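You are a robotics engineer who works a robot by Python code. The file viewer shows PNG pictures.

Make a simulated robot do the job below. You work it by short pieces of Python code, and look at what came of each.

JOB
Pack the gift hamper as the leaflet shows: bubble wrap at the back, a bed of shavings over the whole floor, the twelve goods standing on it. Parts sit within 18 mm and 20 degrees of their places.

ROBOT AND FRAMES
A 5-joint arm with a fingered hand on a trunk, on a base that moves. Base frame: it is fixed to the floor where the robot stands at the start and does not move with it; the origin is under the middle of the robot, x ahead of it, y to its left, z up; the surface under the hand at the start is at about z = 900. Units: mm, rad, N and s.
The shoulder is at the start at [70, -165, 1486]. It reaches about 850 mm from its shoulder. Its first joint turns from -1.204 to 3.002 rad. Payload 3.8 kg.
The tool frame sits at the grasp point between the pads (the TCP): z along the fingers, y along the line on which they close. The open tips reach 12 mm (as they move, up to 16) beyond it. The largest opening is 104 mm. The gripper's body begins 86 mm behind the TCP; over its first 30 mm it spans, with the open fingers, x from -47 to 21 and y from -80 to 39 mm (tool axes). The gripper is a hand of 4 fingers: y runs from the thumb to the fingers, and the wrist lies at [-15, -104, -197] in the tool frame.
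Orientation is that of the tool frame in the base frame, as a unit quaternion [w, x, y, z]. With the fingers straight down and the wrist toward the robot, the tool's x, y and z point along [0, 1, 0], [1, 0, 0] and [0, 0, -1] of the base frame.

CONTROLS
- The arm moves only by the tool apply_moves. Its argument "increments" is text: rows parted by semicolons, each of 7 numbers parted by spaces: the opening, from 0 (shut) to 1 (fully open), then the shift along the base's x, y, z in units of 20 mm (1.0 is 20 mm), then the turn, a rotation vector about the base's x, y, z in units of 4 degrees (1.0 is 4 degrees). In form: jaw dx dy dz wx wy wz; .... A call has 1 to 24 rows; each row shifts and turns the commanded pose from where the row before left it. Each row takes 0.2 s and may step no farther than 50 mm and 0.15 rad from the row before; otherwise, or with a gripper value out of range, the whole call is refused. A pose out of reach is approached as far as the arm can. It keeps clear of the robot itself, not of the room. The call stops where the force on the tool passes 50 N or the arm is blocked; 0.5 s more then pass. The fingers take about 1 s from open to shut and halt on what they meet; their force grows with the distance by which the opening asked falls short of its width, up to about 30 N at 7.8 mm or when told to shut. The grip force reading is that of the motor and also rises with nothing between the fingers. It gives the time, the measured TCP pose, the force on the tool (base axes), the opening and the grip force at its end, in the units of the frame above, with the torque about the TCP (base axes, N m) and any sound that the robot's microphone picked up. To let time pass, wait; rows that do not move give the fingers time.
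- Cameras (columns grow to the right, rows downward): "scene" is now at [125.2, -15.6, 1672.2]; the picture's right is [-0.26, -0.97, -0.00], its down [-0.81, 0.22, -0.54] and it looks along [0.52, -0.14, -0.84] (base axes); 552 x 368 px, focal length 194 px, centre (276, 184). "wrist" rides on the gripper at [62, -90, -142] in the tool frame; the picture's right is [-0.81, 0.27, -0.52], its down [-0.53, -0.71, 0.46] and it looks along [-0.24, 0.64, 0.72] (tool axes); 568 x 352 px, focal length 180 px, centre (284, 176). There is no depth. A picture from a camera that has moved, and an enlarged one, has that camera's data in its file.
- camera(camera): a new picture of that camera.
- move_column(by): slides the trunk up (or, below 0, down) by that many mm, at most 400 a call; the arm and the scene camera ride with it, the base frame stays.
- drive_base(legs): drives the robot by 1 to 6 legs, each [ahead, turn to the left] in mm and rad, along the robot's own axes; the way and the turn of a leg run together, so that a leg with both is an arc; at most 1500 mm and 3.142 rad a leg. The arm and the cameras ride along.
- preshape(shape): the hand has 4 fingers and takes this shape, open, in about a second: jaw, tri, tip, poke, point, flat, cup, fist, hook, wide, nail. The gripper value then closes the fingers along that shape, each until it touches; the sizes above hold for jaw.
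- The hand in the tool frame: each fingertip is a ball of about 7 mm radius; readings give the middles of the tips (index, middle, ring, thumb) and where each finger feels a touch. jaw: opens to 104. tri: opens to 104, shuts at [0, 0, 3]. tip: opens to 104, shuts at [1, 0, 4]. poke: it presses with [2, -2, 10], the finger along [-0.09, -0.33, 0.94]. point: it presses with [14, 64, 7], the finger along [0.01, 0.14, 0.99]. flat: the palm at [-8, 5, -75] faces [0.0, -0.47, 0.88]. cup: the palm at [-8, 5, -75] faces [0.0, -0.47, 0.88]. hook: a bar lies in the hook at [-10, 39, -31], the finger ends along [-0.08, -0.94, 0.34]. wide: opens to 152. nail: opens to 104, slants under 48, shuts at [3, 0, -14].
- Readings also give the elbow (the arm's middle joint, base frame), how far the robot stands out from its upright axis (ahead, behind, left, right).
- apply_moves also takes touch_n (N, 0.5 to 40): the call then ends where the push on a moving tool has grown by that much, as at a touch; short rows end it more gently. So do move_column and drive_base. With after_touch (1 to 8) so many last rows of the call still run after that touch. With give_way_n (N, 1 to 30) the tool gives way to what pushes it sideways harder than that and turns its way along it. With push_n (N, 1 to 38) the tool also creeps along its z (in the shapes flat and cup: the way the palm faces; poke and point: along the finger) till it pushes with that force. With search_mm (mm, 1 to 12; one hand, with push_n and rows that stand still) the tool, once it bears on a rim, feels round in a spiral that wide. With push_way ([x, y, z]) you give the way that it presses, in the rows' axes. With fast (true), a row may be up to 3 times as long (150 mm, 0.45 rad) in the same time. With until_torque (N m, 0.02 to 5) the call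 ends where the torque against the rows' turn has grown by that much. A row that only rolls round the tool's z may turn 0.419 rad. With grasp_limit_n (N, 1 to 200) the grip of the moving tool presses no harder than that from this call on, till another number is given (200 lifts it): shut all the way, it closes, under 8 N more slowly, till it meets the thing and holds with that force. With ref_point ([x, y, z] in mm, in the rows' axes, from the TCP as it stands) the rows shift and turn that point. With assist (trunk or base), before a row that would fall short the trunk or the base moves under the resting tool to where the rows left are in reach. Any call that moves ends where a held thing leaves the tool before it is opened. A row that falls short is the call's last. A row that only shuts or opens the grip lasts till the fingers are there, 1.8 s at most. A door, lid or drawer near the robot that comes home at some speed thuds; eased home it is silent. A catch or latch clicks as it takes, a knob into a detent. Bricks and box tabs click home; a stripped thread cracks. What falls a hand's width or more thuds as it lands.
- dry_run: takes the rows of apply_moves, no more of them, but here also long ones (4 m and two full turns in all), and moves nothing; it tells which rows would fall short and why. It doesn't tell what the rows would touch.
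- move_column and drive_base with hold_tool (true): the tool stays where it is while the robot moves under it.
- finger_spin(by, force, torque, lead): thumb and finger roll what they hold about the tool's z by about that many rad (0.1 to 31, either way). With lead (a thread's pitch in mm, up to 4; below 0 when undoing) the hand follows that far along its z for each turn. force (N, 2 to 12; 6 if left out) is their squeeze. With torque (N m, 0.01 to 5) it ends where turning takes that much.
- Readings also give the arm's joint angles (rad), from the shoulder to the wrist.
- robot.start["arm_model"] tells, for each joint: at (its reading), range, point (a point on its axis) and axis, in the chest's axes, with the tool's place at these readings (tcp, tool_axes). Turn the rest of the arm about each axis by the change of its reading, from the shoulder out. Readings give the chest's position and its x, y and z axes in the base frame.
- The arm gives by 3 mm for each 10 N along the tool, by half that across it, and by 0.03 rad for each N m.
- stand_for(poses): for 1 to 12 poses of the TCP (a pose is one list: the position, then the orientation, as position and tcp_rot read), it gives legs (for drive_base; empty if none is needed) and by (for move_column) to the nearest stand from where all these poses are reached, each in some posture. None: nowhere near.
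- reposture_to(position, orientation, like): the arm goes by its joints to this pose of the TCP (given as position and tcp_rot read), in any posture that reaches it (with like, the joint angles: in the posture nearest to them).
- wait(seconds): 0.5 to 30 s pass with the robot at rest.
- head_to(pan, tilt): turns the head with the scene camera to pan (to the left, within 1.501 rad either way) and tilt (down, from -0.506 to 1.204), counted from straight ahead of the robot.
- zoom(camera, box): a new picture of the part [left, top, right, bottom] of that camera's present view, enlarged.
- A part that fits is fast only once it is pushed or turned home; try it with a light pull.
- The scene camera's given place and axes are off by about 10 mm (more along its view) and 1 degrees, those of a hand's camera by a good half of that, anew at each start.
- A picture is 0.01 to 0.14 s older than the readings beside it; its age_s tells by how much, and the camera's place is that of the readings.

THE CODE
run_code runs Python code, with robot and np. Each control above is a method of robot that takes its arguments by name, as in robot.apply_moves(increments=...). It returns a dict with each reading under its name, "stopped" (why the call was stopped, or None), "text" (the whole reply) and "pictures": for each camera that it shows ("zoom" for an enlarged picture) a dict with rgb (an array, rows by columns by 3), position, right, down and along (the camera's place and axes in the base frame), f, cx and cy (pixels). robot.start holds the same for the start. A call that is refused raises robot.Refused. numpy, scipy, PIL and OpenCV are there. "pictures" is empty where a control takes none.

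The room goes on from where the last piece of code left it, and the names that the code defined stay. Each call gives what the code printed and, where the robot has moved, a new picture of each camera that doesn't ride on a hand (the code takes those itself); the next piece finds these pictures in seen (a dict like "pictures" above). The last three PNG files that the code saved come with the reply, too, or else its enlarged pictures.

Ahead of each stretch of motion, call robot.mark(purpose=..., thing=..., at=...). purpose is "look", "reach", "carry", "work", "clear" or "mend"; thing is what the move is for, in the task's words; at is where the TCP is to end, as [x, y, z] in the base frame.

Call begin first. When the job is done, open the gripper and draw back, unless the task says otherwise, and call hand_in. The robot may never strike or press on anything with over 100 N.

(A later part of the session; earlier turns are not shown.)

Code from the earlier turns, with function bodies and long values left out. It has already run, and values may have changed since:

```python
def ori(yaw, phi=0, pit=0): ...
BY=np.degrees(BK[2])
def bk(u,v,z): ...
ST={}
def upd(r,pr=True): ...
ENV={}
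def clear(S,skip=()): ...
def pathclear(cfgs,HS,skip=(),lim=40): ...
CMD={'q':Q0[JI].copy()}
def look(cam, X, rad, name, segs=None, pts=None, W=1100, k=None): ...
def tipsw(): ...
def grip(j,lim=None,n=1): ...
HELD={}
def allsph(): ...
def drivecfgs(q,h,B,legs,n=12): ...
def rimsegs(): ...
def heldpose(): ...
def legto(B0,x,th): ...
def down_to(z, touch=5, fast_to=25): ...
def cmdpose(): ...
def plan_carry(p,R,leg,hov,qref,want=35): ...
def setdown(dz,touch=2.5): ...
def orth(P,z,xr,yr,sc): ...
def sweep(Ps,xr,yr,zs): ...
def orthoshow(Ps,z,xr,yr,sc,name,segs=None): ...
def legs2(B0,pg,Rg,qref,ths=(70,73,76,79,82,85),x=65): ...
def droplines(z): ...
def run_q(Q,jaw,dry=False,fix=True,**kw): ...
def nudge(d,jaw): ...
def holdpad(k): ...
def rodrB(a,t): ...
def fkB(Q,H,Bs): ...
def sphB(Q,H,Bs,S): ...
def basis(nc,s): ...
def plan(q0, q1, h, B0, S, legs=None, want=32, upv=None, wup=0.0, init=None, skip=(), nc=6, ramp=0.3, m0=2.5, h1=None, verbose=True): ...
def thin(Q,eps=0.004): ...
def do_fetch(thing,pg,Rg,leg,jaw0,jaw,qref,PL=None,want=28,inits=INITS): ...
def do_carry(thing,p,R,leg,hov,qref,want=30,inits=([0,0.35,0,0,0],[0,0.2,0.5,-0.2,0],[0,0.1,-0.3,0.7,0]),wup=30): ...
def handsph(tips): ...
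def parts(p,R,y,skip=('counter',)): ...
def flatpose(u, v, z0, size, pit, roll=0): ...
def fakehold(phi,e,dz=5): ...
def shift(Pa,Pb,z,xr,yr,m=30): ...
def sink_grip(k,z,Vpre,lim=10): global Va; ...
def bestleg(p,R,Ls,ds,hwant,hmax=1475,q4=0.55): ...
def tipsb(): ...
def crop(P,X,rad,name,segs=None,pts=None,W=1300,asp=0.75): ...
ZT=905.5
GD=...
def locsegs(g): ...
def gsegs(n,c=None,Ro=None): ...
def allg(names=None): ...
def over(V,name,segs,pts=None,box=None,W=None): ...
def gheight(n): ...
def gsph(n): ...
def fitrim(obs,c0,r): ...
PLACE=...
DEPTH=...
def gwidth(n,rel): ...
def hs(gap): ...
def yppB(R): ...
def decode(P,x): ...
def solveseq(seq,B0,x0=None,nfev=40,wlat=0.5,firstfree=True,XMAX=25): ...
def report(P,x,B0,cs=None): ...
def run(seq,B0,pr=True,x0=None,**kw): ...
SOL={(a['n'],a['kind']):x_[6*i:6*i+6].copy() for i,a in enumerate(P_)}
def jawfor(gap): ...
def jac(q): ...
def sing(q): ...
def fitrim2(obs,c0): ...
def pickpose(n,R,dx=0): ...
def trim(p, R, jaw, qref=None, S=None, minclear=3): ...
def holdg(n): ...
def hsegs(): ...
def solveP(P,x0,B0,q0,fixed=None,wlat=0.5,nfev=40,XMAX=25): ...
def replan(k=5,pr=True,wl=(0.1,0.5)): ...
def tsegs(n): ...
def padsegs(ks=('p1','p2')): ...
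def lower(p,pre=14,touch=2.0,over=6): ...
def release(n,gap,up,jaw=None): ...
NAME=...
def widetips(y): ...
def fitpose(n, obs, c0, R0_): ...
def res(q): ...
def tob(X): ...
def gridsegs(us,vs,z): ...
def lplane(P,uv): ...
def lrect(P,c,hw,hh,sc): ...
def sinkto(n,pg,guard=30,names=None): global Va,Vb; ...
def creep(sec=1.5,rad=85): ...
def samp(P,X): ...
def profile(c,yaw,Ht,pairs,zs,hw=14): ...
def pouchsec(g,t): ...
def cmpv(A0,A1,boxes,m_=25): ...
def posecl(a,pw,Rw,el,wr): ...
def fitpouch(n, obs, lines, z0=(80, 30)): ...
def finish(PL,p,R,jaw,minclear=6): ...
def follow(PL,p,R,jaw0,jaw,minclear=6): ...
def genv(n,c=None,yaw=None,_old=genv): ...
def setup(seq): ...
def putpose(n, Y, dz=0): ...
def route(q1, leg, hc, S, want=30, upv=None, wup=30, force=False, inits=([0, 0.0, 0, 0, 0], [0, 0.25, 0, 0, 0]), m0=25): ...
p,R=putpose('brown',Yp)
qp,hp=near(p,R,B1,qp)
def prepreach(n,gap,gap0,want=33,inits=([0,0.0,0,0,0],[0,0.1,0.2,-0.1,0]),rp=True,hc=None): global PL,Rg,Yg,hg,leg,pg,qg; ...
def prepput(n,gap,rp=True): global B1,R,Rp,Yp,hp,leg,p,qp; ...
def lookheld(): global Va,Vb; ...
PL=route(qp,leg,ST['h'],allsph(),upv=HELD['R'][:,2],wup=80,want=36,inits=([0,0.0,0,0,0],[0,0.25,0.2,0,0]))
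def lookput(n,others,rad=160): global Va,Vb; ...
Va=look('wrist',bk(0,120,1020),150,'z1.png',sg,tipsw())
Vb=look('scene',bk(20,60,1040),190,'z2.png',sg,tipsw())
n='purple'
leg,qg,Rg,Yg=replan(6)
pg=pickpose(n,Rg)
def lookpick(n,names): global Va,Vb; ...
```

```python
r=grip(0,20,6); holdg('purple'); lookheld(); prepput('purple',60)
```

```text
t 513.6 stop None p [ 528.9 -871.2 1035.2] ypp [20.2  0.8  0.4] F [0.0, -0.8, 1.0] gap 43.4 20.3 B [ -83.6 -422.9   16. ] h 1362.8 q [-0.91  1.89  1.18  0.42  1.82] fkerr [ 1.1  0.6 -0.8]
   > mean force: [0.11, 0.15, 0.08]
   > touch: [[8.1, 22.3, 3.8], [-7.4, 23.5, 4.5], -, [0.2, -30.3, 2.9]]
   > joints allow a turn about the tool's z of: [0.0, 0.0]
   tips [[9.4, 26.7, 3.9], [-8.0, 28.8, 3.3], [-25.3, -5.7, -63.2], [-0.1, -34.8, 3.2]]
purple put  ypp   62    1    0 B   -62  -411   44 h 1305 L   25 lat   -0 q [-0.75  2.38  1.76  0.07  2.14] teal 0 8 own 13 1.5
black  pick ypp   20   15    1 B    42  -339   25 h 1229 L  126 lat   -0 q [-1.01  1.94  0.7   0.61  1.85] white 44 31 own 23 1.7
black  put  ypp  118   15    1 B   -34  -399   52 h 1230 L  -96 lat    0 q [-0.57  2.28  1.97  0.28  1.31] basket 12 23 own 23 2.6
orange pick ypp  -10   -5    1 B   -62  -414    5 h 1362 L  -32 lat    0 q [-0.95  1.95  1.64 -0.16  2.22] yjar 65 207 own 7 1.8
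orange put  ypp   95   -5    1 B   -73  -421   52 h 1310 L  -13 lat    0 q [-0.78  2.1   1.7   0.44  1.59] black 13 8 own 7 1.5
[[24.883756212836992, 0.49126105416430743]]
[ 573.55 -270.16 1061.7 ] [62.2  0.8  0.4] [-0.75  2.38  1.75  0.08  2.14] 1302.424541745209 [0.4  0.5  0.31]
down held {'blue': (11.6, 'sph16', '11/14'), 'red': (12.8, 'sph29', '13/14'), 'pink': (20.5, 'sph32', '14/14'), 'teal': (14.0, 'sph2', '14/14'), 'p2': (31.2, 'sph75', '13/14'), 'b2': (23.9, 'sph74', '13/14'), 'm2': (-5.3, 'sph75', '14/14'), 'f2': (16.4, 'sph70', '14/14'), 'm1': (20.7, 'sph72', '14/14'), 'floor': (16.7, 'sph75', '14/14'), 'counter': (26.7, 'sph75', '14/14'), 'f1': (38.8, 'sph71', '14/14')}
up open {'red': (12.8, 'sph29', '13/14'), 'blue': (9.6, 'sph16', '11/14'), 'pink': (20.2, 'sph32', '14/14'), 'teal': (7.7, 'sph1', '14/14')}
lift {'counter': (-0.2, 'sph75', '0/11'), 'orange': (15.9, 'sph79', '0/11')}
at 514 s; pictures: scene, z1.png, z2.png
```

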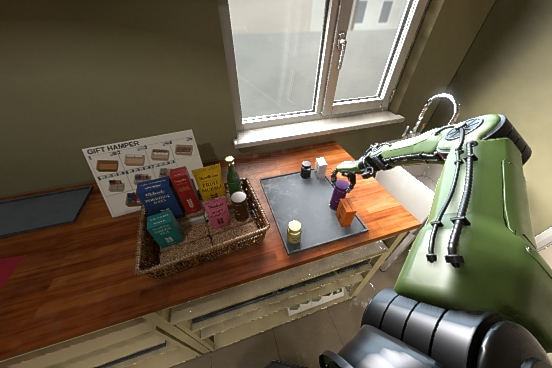

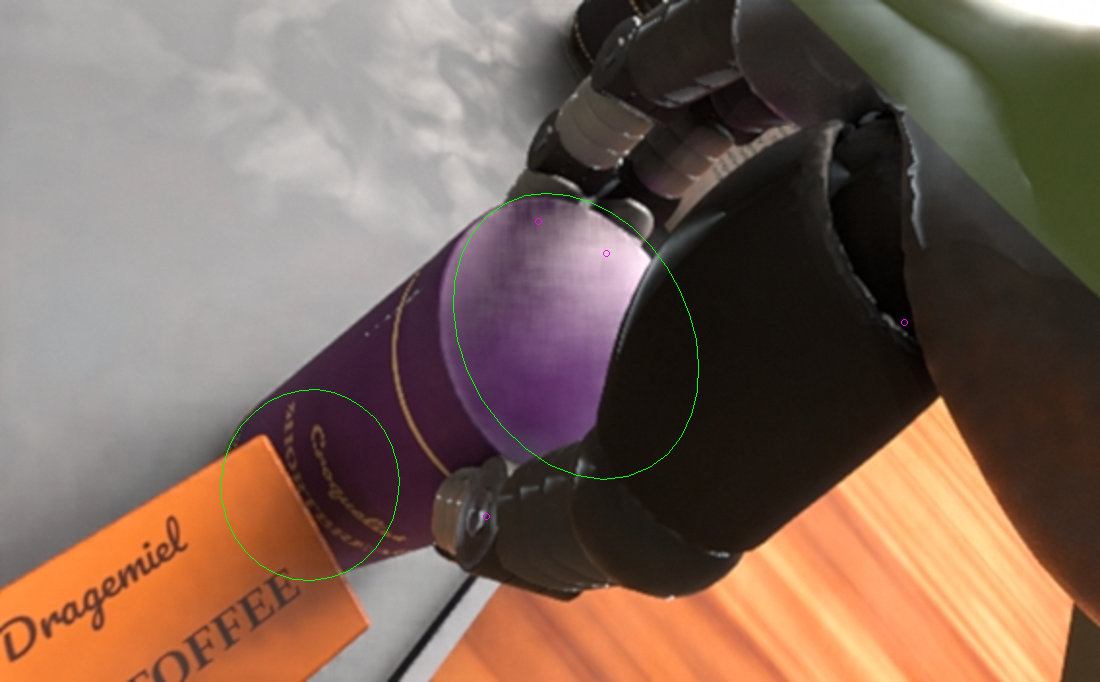

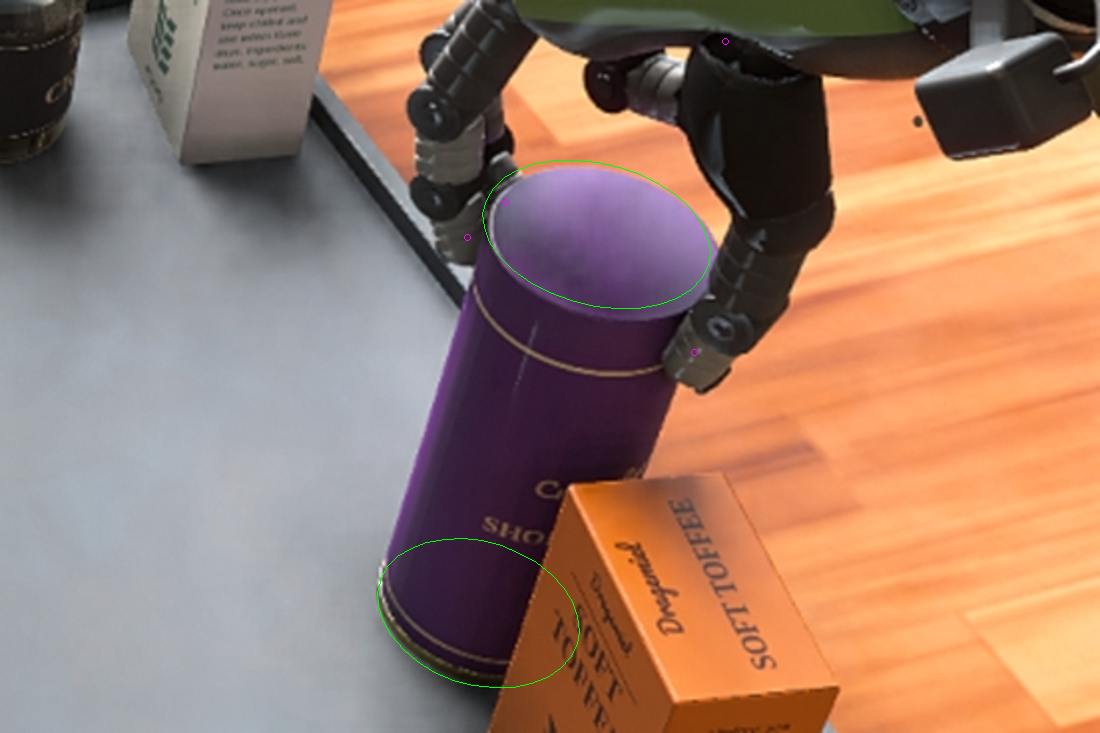

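```python
robot.mark(purpose='carry',thing=NAME['purple'],at=p.round().tolist())
r=upd(robot.move_column(by=float(1485-ST['h']))); assert not r['stopped']; print(r['fingertips'])
lookheld()
```

```text
t 515.6 stop None p [ 527.9 -870.1 1157. ] ypp [20.4  0.6  0.6] F [-0.2, -0.4, -0.6] gap 43.6 20.1 B [ -83.1 -422.6   16. ] h 1484.5 q [-0.9   1.88  1.19  0.43  1.81] fkerr [1.  0.6 0.1]
   > touch: [[7.3, 22.0, 4.3], [-6.8, 24.1, 4.8], -, [0.3, -30.0, 3.7]]
[[9.2, 27.1, 3.9], [-8.0, 28.8, 3.3], [-25.1, -3.8, -65.7], [1.2, -34.6, 2.8]]
at 516 s; pictures: scene, z1.png, z2.png
```

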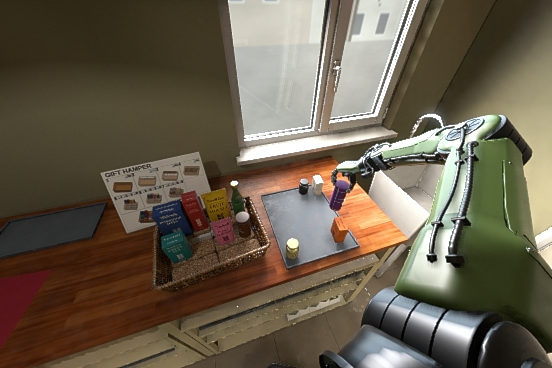

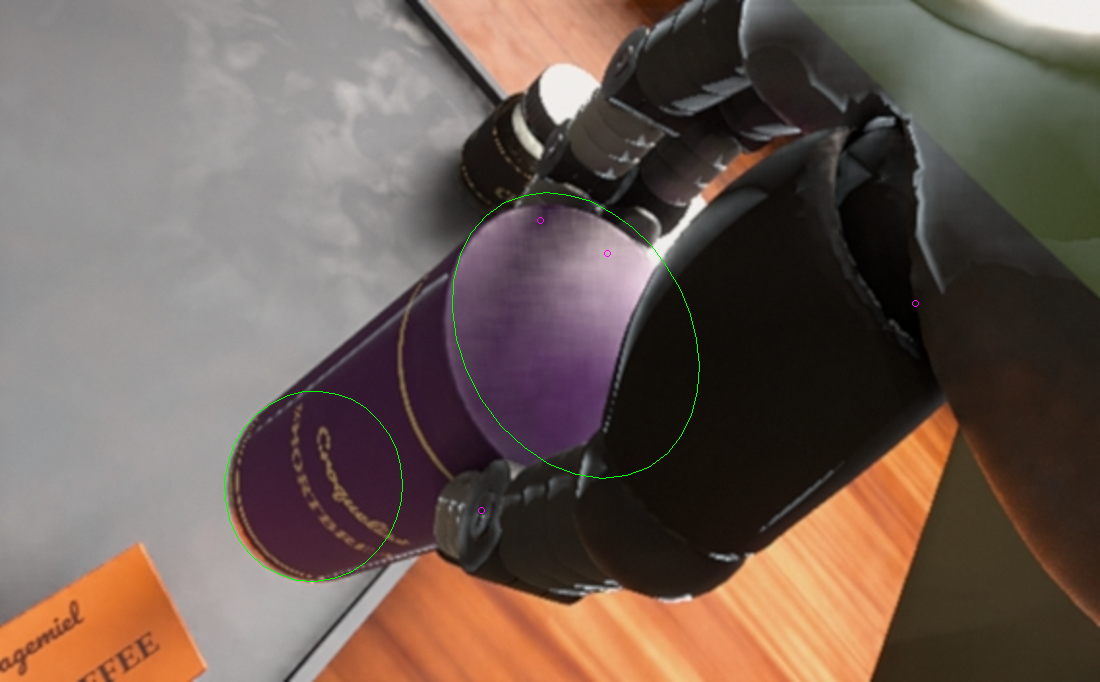

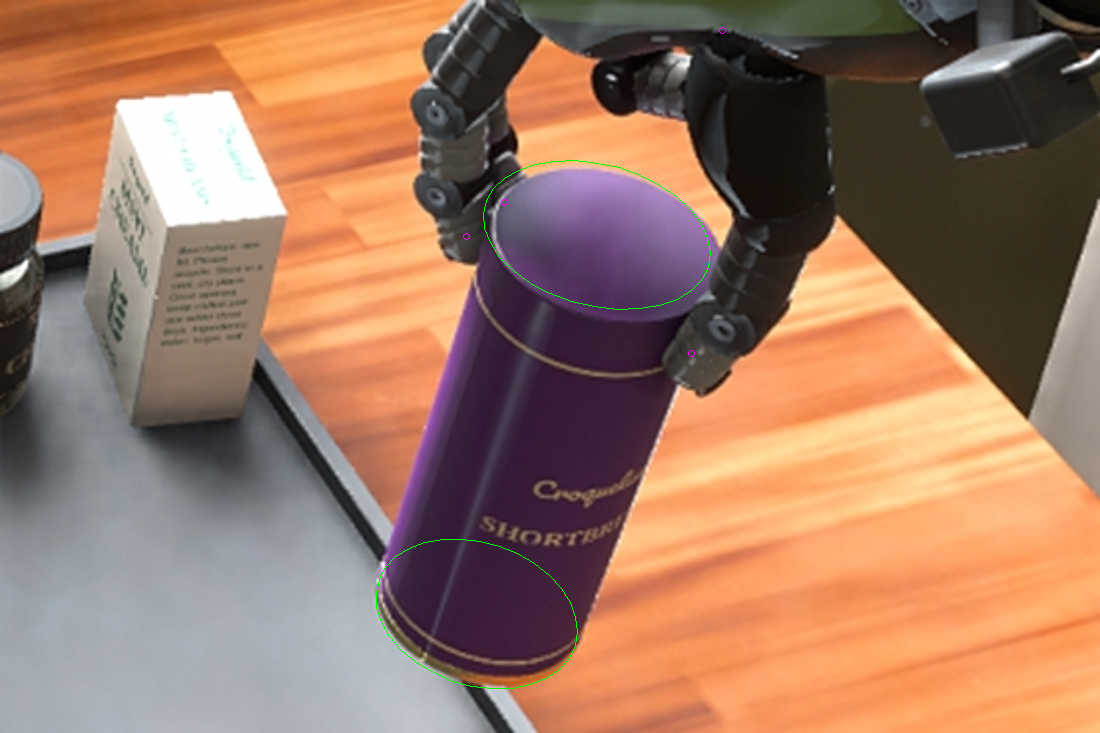

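```python
PL=route(qp,leg,ST['h'],allsph(),upv=HELD['R'][:,2],wup=80,want=36,inits=([0,0.0,0,0,0],[0,0.25,0.2,0,0]))
print(PL['Q1'] is None, PL['p'][::4].round())
```

```text
drive as it stands {'orange': (29.7, 'sph71', '0/20'), 'basket': (14.5, 'sph75', '20/20'), 'bottle': (16.1, 'sph76', '20/20'), 'p1': (57.2, 'sph69', '20/20')}
   plan cost 3181 viol 0.4 qc [-0.72  2.21  1.81  0.27  1.74] of 54 {'orange': (29.7, 0)} tilt 2.9774863763946837 zmax 1244.0
   plan cost 7860 viol 0.3 qc [-0.77  2.21  1.42  0.64  1.91] of 54 {'orange': (29.7, 0), 'red': (31.0, 47)} tilt 11.054448885242305 zmax 1252.0
False [[ 528. -872. 1157.]
 [ 533. -833. 1162.]
 [ 533. -783. 1169.]
 [ 528. -740. 1176.]
 [ 519. -695. 1186.]
 [ 494. -627. 1207.]
 [ 502. -538. 1217.]
 [ 523. -404. 1217.]
 [ 520. -303. 1217.]
 [ 539. -289. 1229.]
 [ 549. -284. 1233.]
 [ 557. -280. 1236.]
 [ 566. -275. 1240.]
 [ 573. -270. 1243.]]
at 516 s; pictures: none, as the robot has not moved
```

```python
h2=follow(PL,p,R,0,0); heldpose(); print(ST['fingertips'])
print(pathclear([(CMD['q'],h,ST['B']) for h in np.linspace(ST['h'],h2,20)],allsph()))
lookput('purple',['teal','blue','red'])
```

```text
t 518.7 stop None p [ 480.  -600.9 1218.5] ypp [53.8 -2.2  0.4] F [0.7, 0.6, -1.5] gap 43.0 19.5 B [ -83.3 -422.7   16. ] h 1484.9 q [-0.72  2.21  1.81  0.27  1.74] fkerr [-0.8  0.4 -0.9]
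   > touch: [[7.0, 24.4, 3.9], [-8.4, 23.5, 3.8], -, [1.0, -31.0, 3.1]]
   > joints allow a turn about the tool's z of: [0.0, 0.0]
t 521.1 stop None p [ 520.5 -304.6 1218.6] ypp [81.7 -2.2  0.4] F [-0.8, -0.7, -1.7] gap 42.3 20.1 B [ -62.5 -409.6   43.9] h 1484.9 q [-0.72  2.21  1.81  0.27  1.74] fkerr [ 0.8 -0.6 -0.1]
   > touch: [[8.0, 22.8, 4.4], [-8.0, 24.0, 4.1], -, [0.3, -29.5, 3.1]]
   q2 [-0.74  2.39  1.75  0.08  2.14] h 1299.5575475467183
   arm path 6 {}
t 522.5 stop None p [ 573.1 -268.4 1248.6] ypp [62.1  0.6  0.5] F [0.2, -0.2, -1.1] gap 42.3 20.1 B [ -62.5 -409.5   43.9] h 1484.9 q [-0.74  2.39  1.76  0.08  2.15] fkerr [0.7 0.6 0. ]
   > touch: [[8.5, 23.8, 3.2], [-7.1, 24.0, 3.4], -, [0.1, -29.6, 3.4]]
   > joints allow a turn about the tool's z of: [0.0, 0.0]
   off [ -0.4   1.8 186.9] turn [ 0.2  0.2 -0. ]
   held at u,v,z [  -6.7   45.2 1118.9] yaw,pitch,roll [37.4  0.   0.2] lowest 1113.5
[[9.1, 26.5, 4.6], [-8.0, 28.0, 4.1], [-25.1, -3.8, -65.7], [0.8, -33.8, 4.3]]
{'blue': (12.2, 'sph16', '15/19'), 'red': (12.8, 'sph29', '17/19'), 'pink': (21.7, 'sph33', '19/19'), 'teal': (14.0, 'sph2', '19/19'), 'p2': (31.2, 'sph75', '17/19'), 'b2': (23.9, 'sph74', '18/19'), 'm2': (-5.3, 'sph75', '19/19'), 'f2': (16.3, 'sph70', '19/19'), 'm1': (20.9, 'sph72', '19/19'), 'floor': (16.7, 'sph75', '19/19'), 'counter': (26.7, 'sph75', '19/19'), 'f1': (39.0, 'sph71', '19/19')}
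at 522 s; pictures: scene, z1.png, z2.png
```

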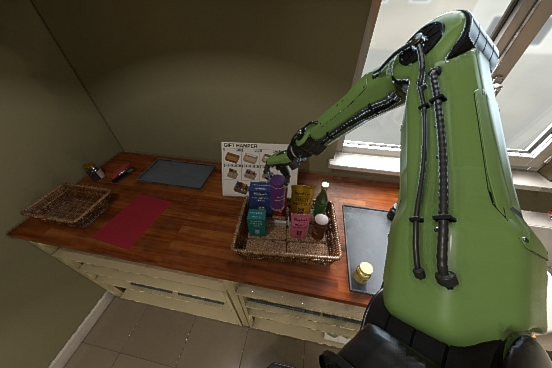

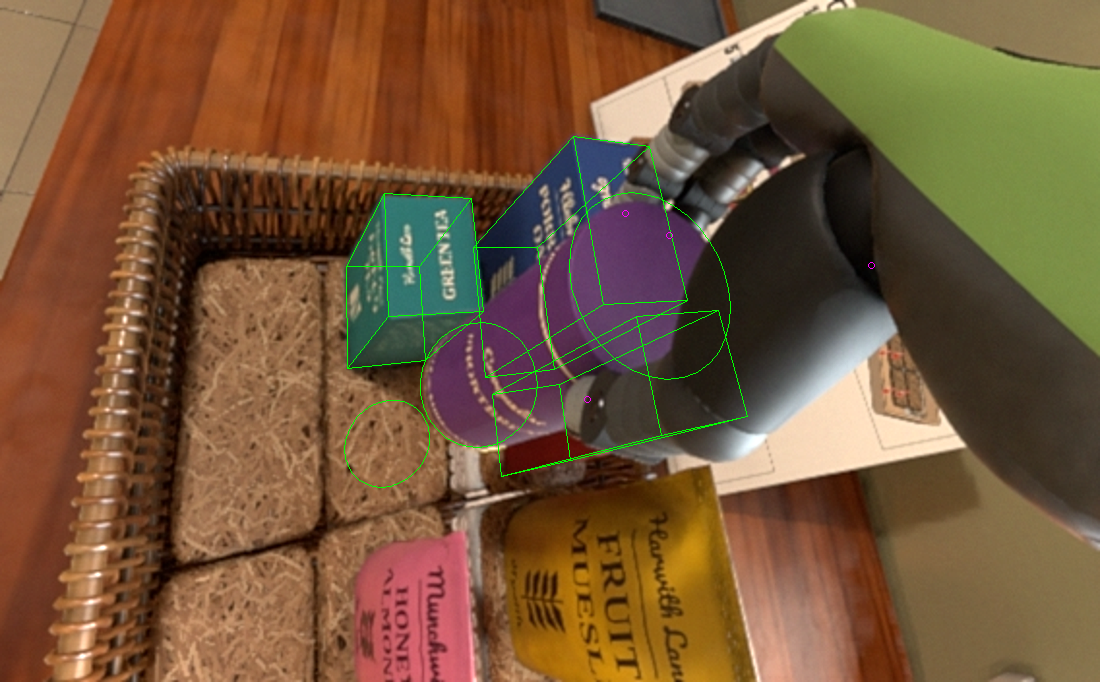

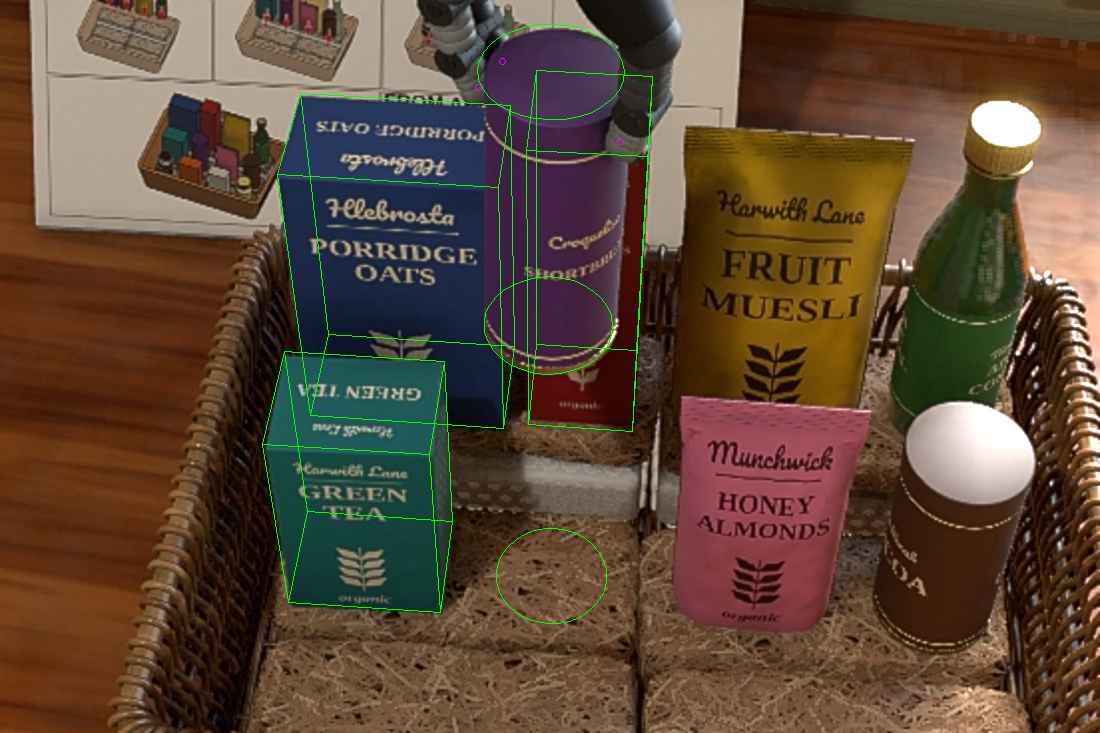

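```python
r=lower(p,pre=18,touch=2.0,over=5); print(r['fingertips'])
sg=hsegs()
Va=look('wrist',ST['p']+ST['R']@[0,0,20],120,'z1.png',sg,tipsw()); Vb=look('scene',ST['p']-[0,0,10],170,'z2.png',sg,tipsw())
print(pathclear([(CMD['q'],h,ST['B']) for h in np.linspace(ST['h'],1485,20)],hs(58)))
```

```text
t 525.0 stop None p [ 574.3 -268.  1079.7] ypp [62.2  0.8  0.6] F [0.2, 0.1, -2.9] gap 42.4 19.8 B [ -61.5 -408.7   43.9] h 1316.6 q [-0.74  2.39  1.76  0.08  2.15] fkerr [0.9 0.1 0. ]
   > touch: [[6.3, 22.8, 4.3], [-8.1, 23.9, 4.1], -, [0.5, -30.0, 3.2]]
t 527.0 stop the force on the tool changed by as much as was asked; the commanded pose is now the measured one p [ 574.7 -268.9 1060.9] ypp [62.2  0.6  0.7] F [0.2, -0.6, -0.3] gap 42.4 20.0 B [ -61.6 -408.9   43.9] h 1296.4 q [-0.74  2.39  1.75  0.09  2.15] fkerr [ 0.6 -1.  -0.4]
   > touch: [[8.2, 23.0, 4.1], [-7.2, 24.0, 4.1], -, [0.2, -30.1, 3.2]]
   > stopped: the force on the tool changed by as much as was asked; the commanded pose is now the measured one
   held at u,v,z [ -4.7  45.  931.2] yaw,pitch,roll [37.5 -0.2  0.3] lowest 925.8
[[9.1, 27.3, 4.9], [-8.1, 28.4, 4.7], [-25.1, -3.8, -65.7], [0.5, -34.3, 3.3]]
{'blue': (9.1, 'sph16', '0/19'), 'red': (12.0, 'sph29', '0/19'), 'pink': (21.7, 'sph33', '0/19'), 'teal': (6.3, 'sph1', '0/19')}
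at 527 s; pictures: scene, z1.png, z2.png
```

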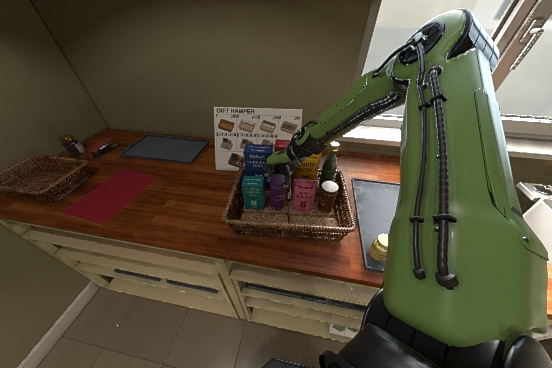

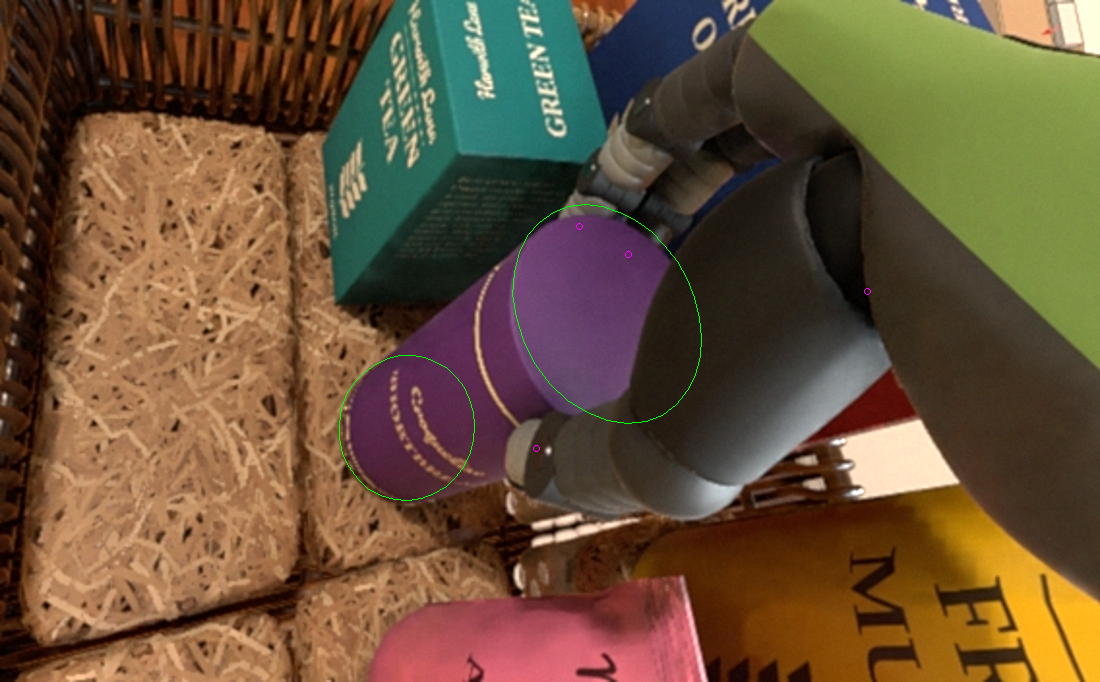

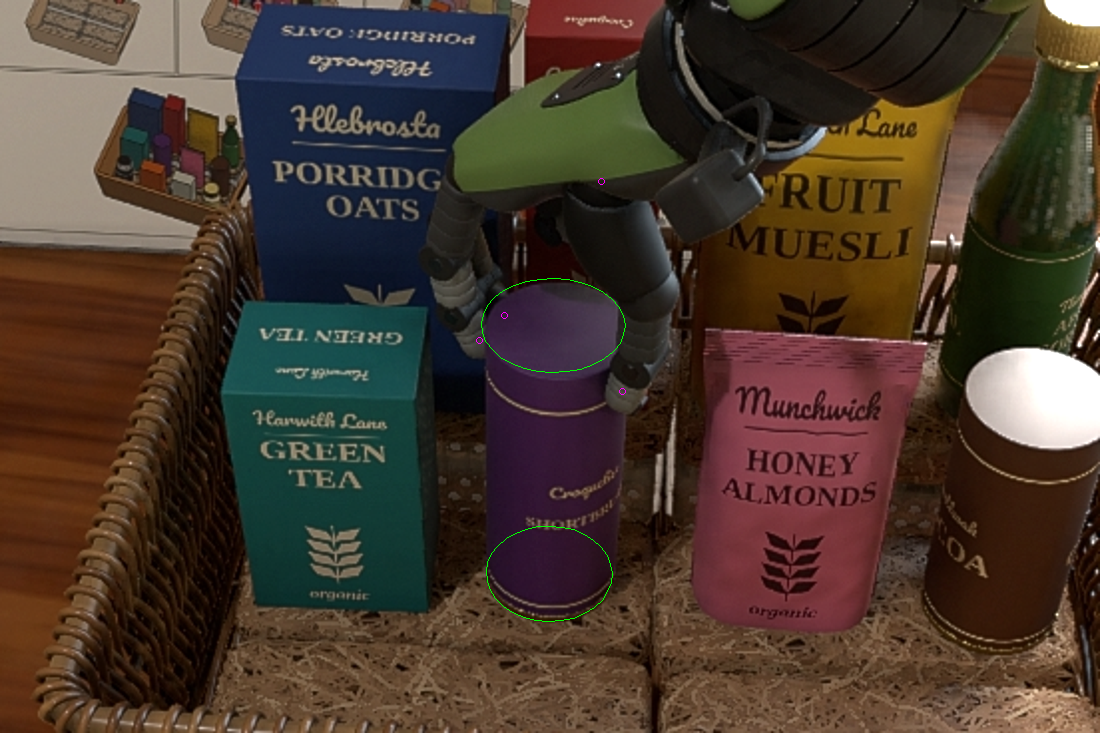

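```python
r=release('purple',57,140); assert not r['stopped']
leg,qg,Rg,Yg=replan(6)
def hcscan(S,hs_=None):
    for hc in (hs_ or np.arange(1485,ST['h']+40,-25)):
        print(hc,{k:v[0] for k,v in pathclear(drivecfgs(CMD['q'],hc,ST['B'],leg,20),S,lim=50).items()})
hcscan(hs(57))
Va=look('wrist',ST['p']+ST['R']@[0,0,20],120,'z1.png',gsegs('purple'),tipsw())
```

```text
t 528.3 stop None p [ 573.9 -269.4 1060.9] ypp [62.2  0.6  0.7] F [-0.9, -0.6, -0.3] gap 56.9 0.0 B [ -62.1 -409.    43.9] h 1296.4 q [-0.74  2.39  1.76  0.08  2.15] fkerr [ 0.5 -1.4 -0.2]
   > mean force: [0.09, 0.33, -0.03]
   > joints allow a turn about the tool's z of: [0.0, 0.0]
   tips [[9.3, 36.1, 4.1], [-7.9, 36.3, 4.1], [-25.0, -6.5, -57.1], [0.9, -36.7, 2.8]]
black  pick ypp   20   15    1 B    42  -338   25 h 1229 L  126 lat   -0 q [-1.01  1.93  0.69  0.62  1.85] white 44 31 own 23 1.8
black  put  ypp  113   15    1 B   -75  -441   58 h 1248 L -156 lat   -0 q [-0.64  2.23  1.81  0.27  1.37] basket 12 22 own 23 2.7
orange pick ypp  -10   -6    1 B   -55  -429    4 h 1361 L   23 lat   -0 q [-0.94  1.97  1.7  -0.21  2.23] yjar 65 207 own 7 1.9
orange put  ypp   95   -6    1 B     7  -402   44 h 1250 L   68 lat   -0 q [-0.61  2.29  2.03  0.3   1.71] black 13 8 own 7 2.0
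white  pick ypp  -12   -5    6 B    42  -376   28 h 1237 L   44 lat   -0 q [-1.01  1.78  0.58  0.58  2.39] sill 16 169 own 9 3.5
white  put  ypp   95   -5    6 B   -29  -431   48 h 1369 L  -90 lat    0 q [-0.85  1.87  1.79  0.39  1.3 ] orange 13 5 own 9 6.6
1485.0 {}
1460.0 {'bottle': 42.8}
1435.0 {'red': 28.2, 'yellow': 27.7, 'bottle': 17.9}
1410.0 {'blue': 31.2, 'red': 3.2, 'yellow': 2.7, 'bottle': -1.1}
1385.0 {'blue': 14.4, 'red': -17.5, 'yellow': -8.5, 'bottle': -3.1}
1360.0 {'blue': 2.3, 'red': -26.5, 'pink': 35.1, 'purple': 39.9, 'yellow': -10.9, 'bottle': -6.8}
at 528 s; pictures: scene, z1.png
```

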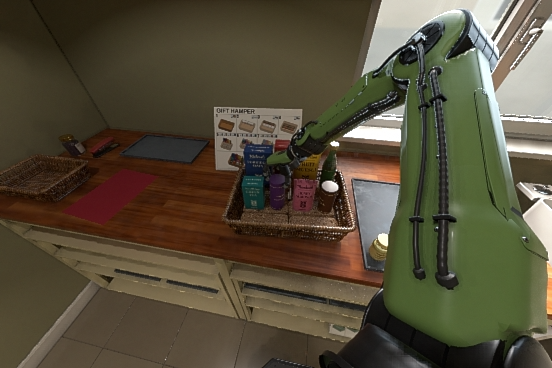

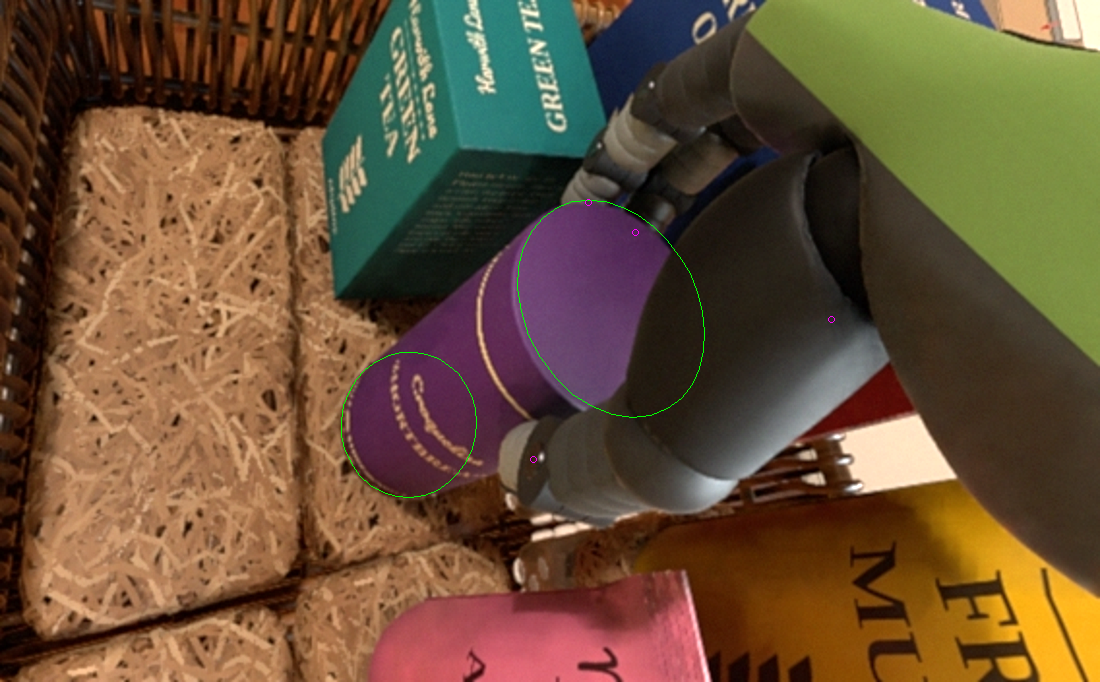

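```python
r=upd(robot.move_column(by=float(1457-ST['h']))); assert not r['stopped']
sg=allg(['teal','purple','brown'])+gsegs('pink')[-1:]
Va=look('wrist',bk(0,40,1000),190,'z1.png',sg,tipsw()); Vb=look('scene',bk(10,0,1020),220,'z2.png',sg+[s for m in ('black','orange','white','yjar') for s in tsegs(m)[:1]],tipsw())
```

```text
t 530.7 stop None p [ 574.  -270.  1220.2] ypp [62.1  0.8  0.4] F [0.2, -0.6, -0.8] gap 56.2 0.1 B [ -60.4 -409.2   43.9] h 1459.2 q [-0.74  2.39  1.76  0.08  2.15] fkerr [-0.3 -1.4 -1.9]
at 531 s; pictures: scene, z1.png, z2.png
```

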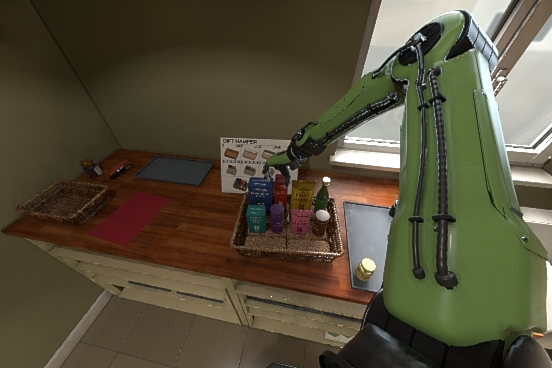

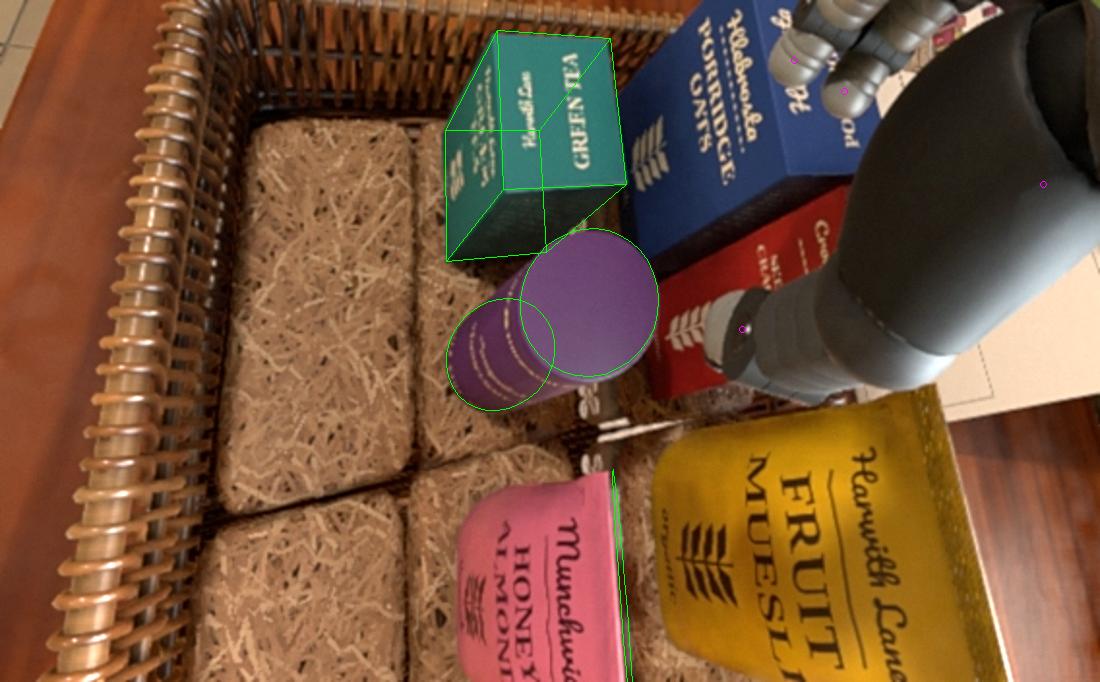

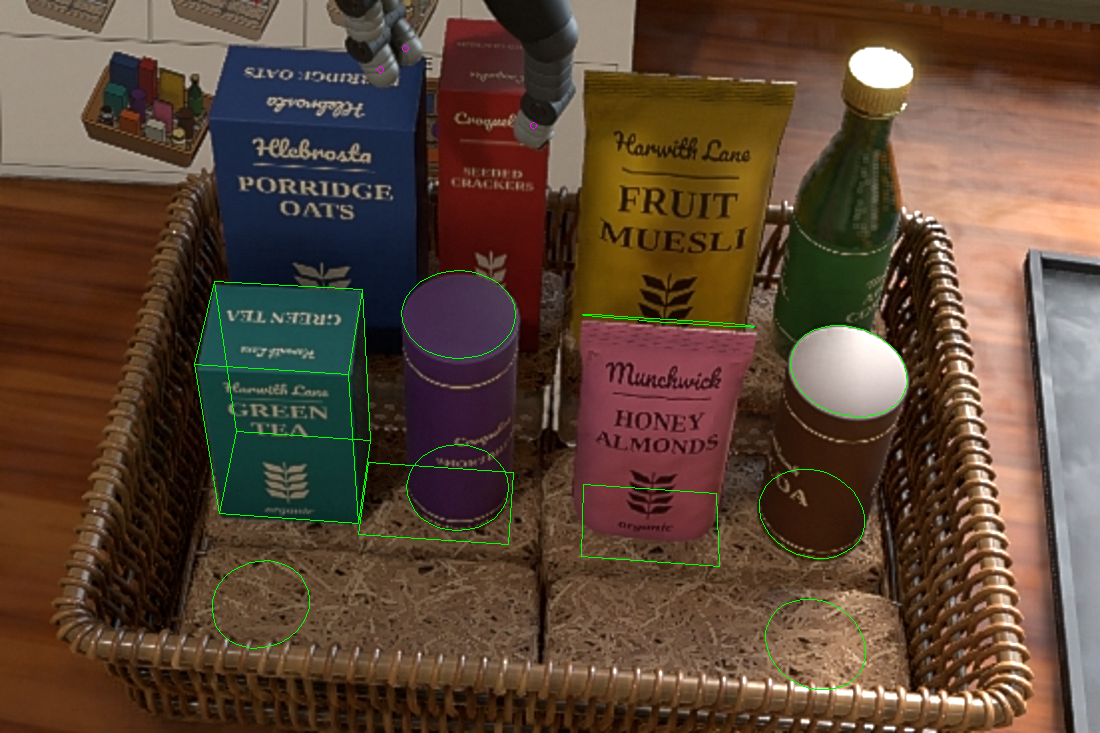

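```python
GD['orange']['s']=[40,69,99]
PLACE.update(black=(-82,141,932.0),orange=(-82,49,932.0),white=(-82,-53,932.0),yjar=(-82,-140,932.0))
leg,qg,Rg,Yg=replan(8)
```

```text
black  pick ypp   20   14    1 B    42  -338   26 h 1230 L  125 lat   -0 q [-1.01  1.92  0.67  0.64  1.86] white 44 31 own 23 1.8
black  put  ypp  111   14    1 B   -89  -464   62 h 1271 L -181 lat   -0 q [-0.7   2.18  1.73  0.26  1.39] basket 12 20 own 23 2.8
orange pick ypp  -10   -6    0 B   -63  -447    5 h 1361 L   31 lat   -0 q [-0.96  2.    1.72 -0.24  2.28] yjar 65 209 own 7 2.1
orange put  ypp   95   -6    0 B    16  -411   44 h 1239 L   86 lat   -0 q [-0.58  2.32  2.06  0.3   1.76] purple 55 14 own 7 2.0
white  pick ypp  -12   -8    4 B    42  -392   27 h 1231 L   32 lat   -0 q [-1.01  1.82  0.6   0.62  2.45] sill 16 169 own 8 2.6
white  put  ypp   95   -8    4 B   -66  -476   49 h 1310 L -137 lat    0 q [-0.78  2.03  1.67  0.54  1.52] orange 14 6 own 8 3.6
yjar   pick ypp   87   -1    1 B  -129  -534   35 h 1361 L  -86 lat    0 q [-0.93  1.93  1.64  0.49  1.2 ] basket 15 24 own 20 0.8
yjar   put  ypp   75   -1    1 B  -136  -541   59 h 1416 L  -10 lat    0 q [-0.9   1.72  1.48  0.29  1.51] white 3 7 own 20 0.9
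at 531 s; pictures: none, as the robot has not moved
```

```python
ENVsave=dict(ENV)
for m in ('black','orange','white','yjar'): ENV.pop(m)
for m,Y_,ph_,pi_,w_ in (('black',111,14,1,43),('orange',94.5,-6,0,69),('white',94.5,-8,4,62),('yjar',75,-1,1,42)):
    for dep in (DEPTH[m],DEPTH[m]-4):
      for gp in (w_,w_+8):
        R_=ori(Y_,ph_,pi_); c_=bk(*PLACE[m])+[0,0,gheight(m)-dep]; p_=c_-3.7*R_[:,2]
        S_=hs(gp); X_=np.c_[p_+S_[:,:3]@R_.T,S_[:,3]]
        print(m,dep,gp,{k:v for k,v in clear(X_).items() if v[0]<25})
    ENV[m]=genv(m,bk(*PLACE[m]),BY)
ENV.clear(); ENV.update(ENVsave)
print(np.round(hs(70)[:20],1))
```

```text
black 9 43 {'basket': (22.8, 13)}
black 9 51 {'basket': (20.6, 12)}
black 5 43 {}
black 5 51 {'basket': (23.2, 11)}
orange 19 69 {'teal': (18.1, 27), 'purple': (12.2, 21), 'black': (12.3, 13)}
orange 19 77 {'teal': (18.1, 27), 'purple': (12.2, 21), 'black': (10.1, 13)}
orange 15 69 {'teal': (18.7, 27), 'purple': (12.2, 21), 'black': (14.2, 13)}
orange 15 77 {'teal': (18.7, 27), 'purple': (12.2, 21), 'black': (12.3, 13)}
white 19 62 {'pink': (18.7, 26), 'orange': (9.1, 14)}
white 19 70 {'pink': (18.7, 26), 'orange': (6.9, 14)}
white 15 62 {'pink': (19.6, 26), 'orange': (10.1, 14)}
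white 15 70 {'pink': (19.6, 26), 'orange': (8.2, 13)}
yjar 9 42 {'brown': (8.2, 26), 'white': (11.0, 4)}
yjar 9 50 {'basket': (24.9, 32), 'pink': (24.3, 14), 'brown': (8.2, 26), 'white': (8.2, 3)}
yjar 5 42 {'brown': (8.2, 26), 'white': (11.7, 3)}
yjar 5 50 {'brown': (8.2, 26), 'white': (9.0, 3)}
[[  8.5  42.    4.    7. ]
 [  8.4  43.6  -1.3   7.3]
 [  8.3  45.1  -6.5   7.7]
 [  8.2  46.7 -11.8   8. ]
 [  8.1  46.9 -19.9   8.5]
 [  8.   47.2 -28.    9. ]
 [  7.8  47.4 -36.1   9.5]
 [  7.5  39.9 -50.1  10. ]
 [  7.3  32.5 -64.   10.5]
 [  7.   25.  -78.   11. ]
 [ -8.6  42.    3.7   7. ]
 [ -8.8  45.5  -2.1   7.3]
 [ -9.   49.1  -8.    7.7]
 [ -9.2  52.6 -13.8   8. ]
 [ -9.6  54.4 -22.7   8.5]
 [ -9.9  56.2 -31.6   9. ]
 [-10.2  58.  -40.4   9.5]
 [-10.8  48.  -54.   10. ]
 [-11.4  38.  -67.5  10.5]
 [-12.   28.  -81.   11. ]]
at 531 s; pictures: none, as the robot has not moved
```

```python
DEPTH['white']=17; DEPTH['orange']=18
n='black'; prepreach(n,64,57)
```

```text
black leg [[125.29  -0.31]] B1 [  41.86 -337.7     0.45] pg [ 764.46 -831.41  988.59] [20.  13.7  0.9] [-1.01  1.91  0.66  0.64  1.86] 1230.4472063077199 [0.4  0.47 0.14]
down {'white': (30.4, 'sph44', '11/11'), 'black': (8.1, 'sph30', '11/11')} base 34.2
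   drive as it stands {'red': (52.4, 'sph0', '7/20'), 'yellow': (51.1, 'sph30', '19/20'), 'bottle': (43.2, 'sph44', '20/20')}
   plan cost 4711 viol 0.0 qc None of 34 {} tilt None zmax 1224.0
   plan cost 4711 viol 0.0 qc None of 34 {} tilt None zmax 1224.0
no first arm move [[ 690. -400. 1224.]
 [ 706. -425. 1219.]
 [ 731. -478. 1209.]
 [ 749. -532. 1202.]
 [ 762. -588. 1199.]
 [ 770. -647. 1198.]
 [ 774. -708. 1201.]
 [ 772. -777. 1208.]
 [ 765. -829. 1217.]]
at 531 s; pictures: none, as the robot has not moved
```

```python
robot.mark(purpose='reach',thing=NAME[n],at=pg.round().tolist())
h2=follow(PL,pg,Rg,jawfor(57),jawfor(66))
lookpick(n,['black','white'])
```

```text
t 532.5 stop None p [ 687.2 -401.  1220. ] ypp [44.1  0.8  0.6] F [0.3, 0.6, 0.1] gap 56.2 0.0 B [  40.  -339.5   26. ] h 1459.0 q [-0.74  2.39  1.76  0.08  2.15] fkerr [-0.1  0.1 -2.1]
   q2 [-1.01  1.92  0.66  0.65  1.86] h 1228.726714934093
   arm path 15 {}
t 536.1 stop None p [ 762.5 -830.5 1217.8] ypp [19.8 13.4  0.9] F [0.8, -0.9, -0.1] gap 64.4 0.1 B [  39.1 -339.4   26. ] h 1459.2 q [-1.01  1.92  0.66  0.64  1.87] fkerr [-0.4  0.8  0.1]
   > joints allow a turn about the tool's z of: [0.0, 0.0]
   off [ -2.    0.9 229.2] turn [ 0.2  0.1 -0.2]
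at 536 s; pictures: scene, z1.png, z2.png
```

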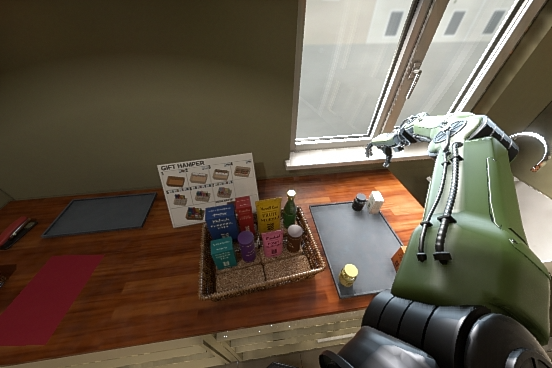

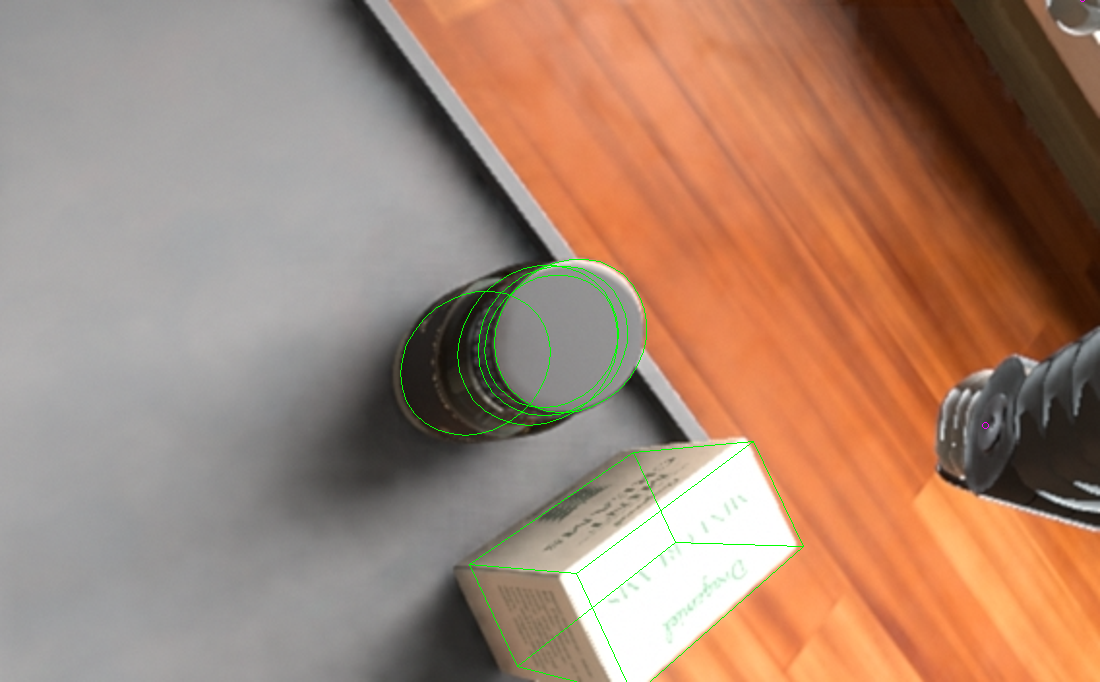

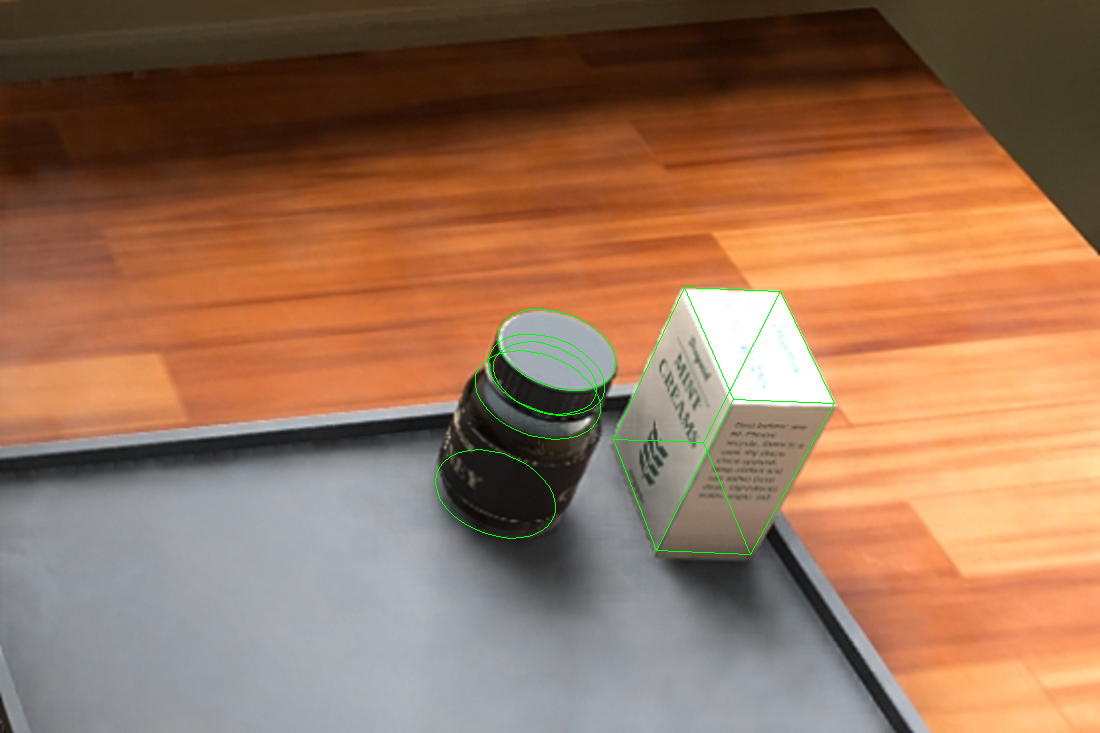

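```python
r=sinkto('black',pg,guard=22)
```

```text
t 539.0 stop None p [ 764.5 -830.4 1011. ] ypp [19.7 13.7  0.8] F [0.5, 0.3, -0.3] gap 64.4 0.0 B [  38.6 -338.    26. ] h 1253.2 q [-1.01  1.92  0.67  0.63  1.87] fkerr [ 1.  -1.6 -0.2]
t 541.1 stop None p [ 764.2 -830.1  988.7] ypp [19.7 13.7  0.8] F [0.3, 0.1, -0.1] gap 64.4 0.2 B [  39.  -338.2   26. ] h 1229.7 q [-1.01  1.92  0.66  0.63  1.87] fkerr [ 0.1 -0.5  0.4]
   off [-0.3  1.3  0.1]
at 541 s; pictures: scene, z1.png, z2.png
```

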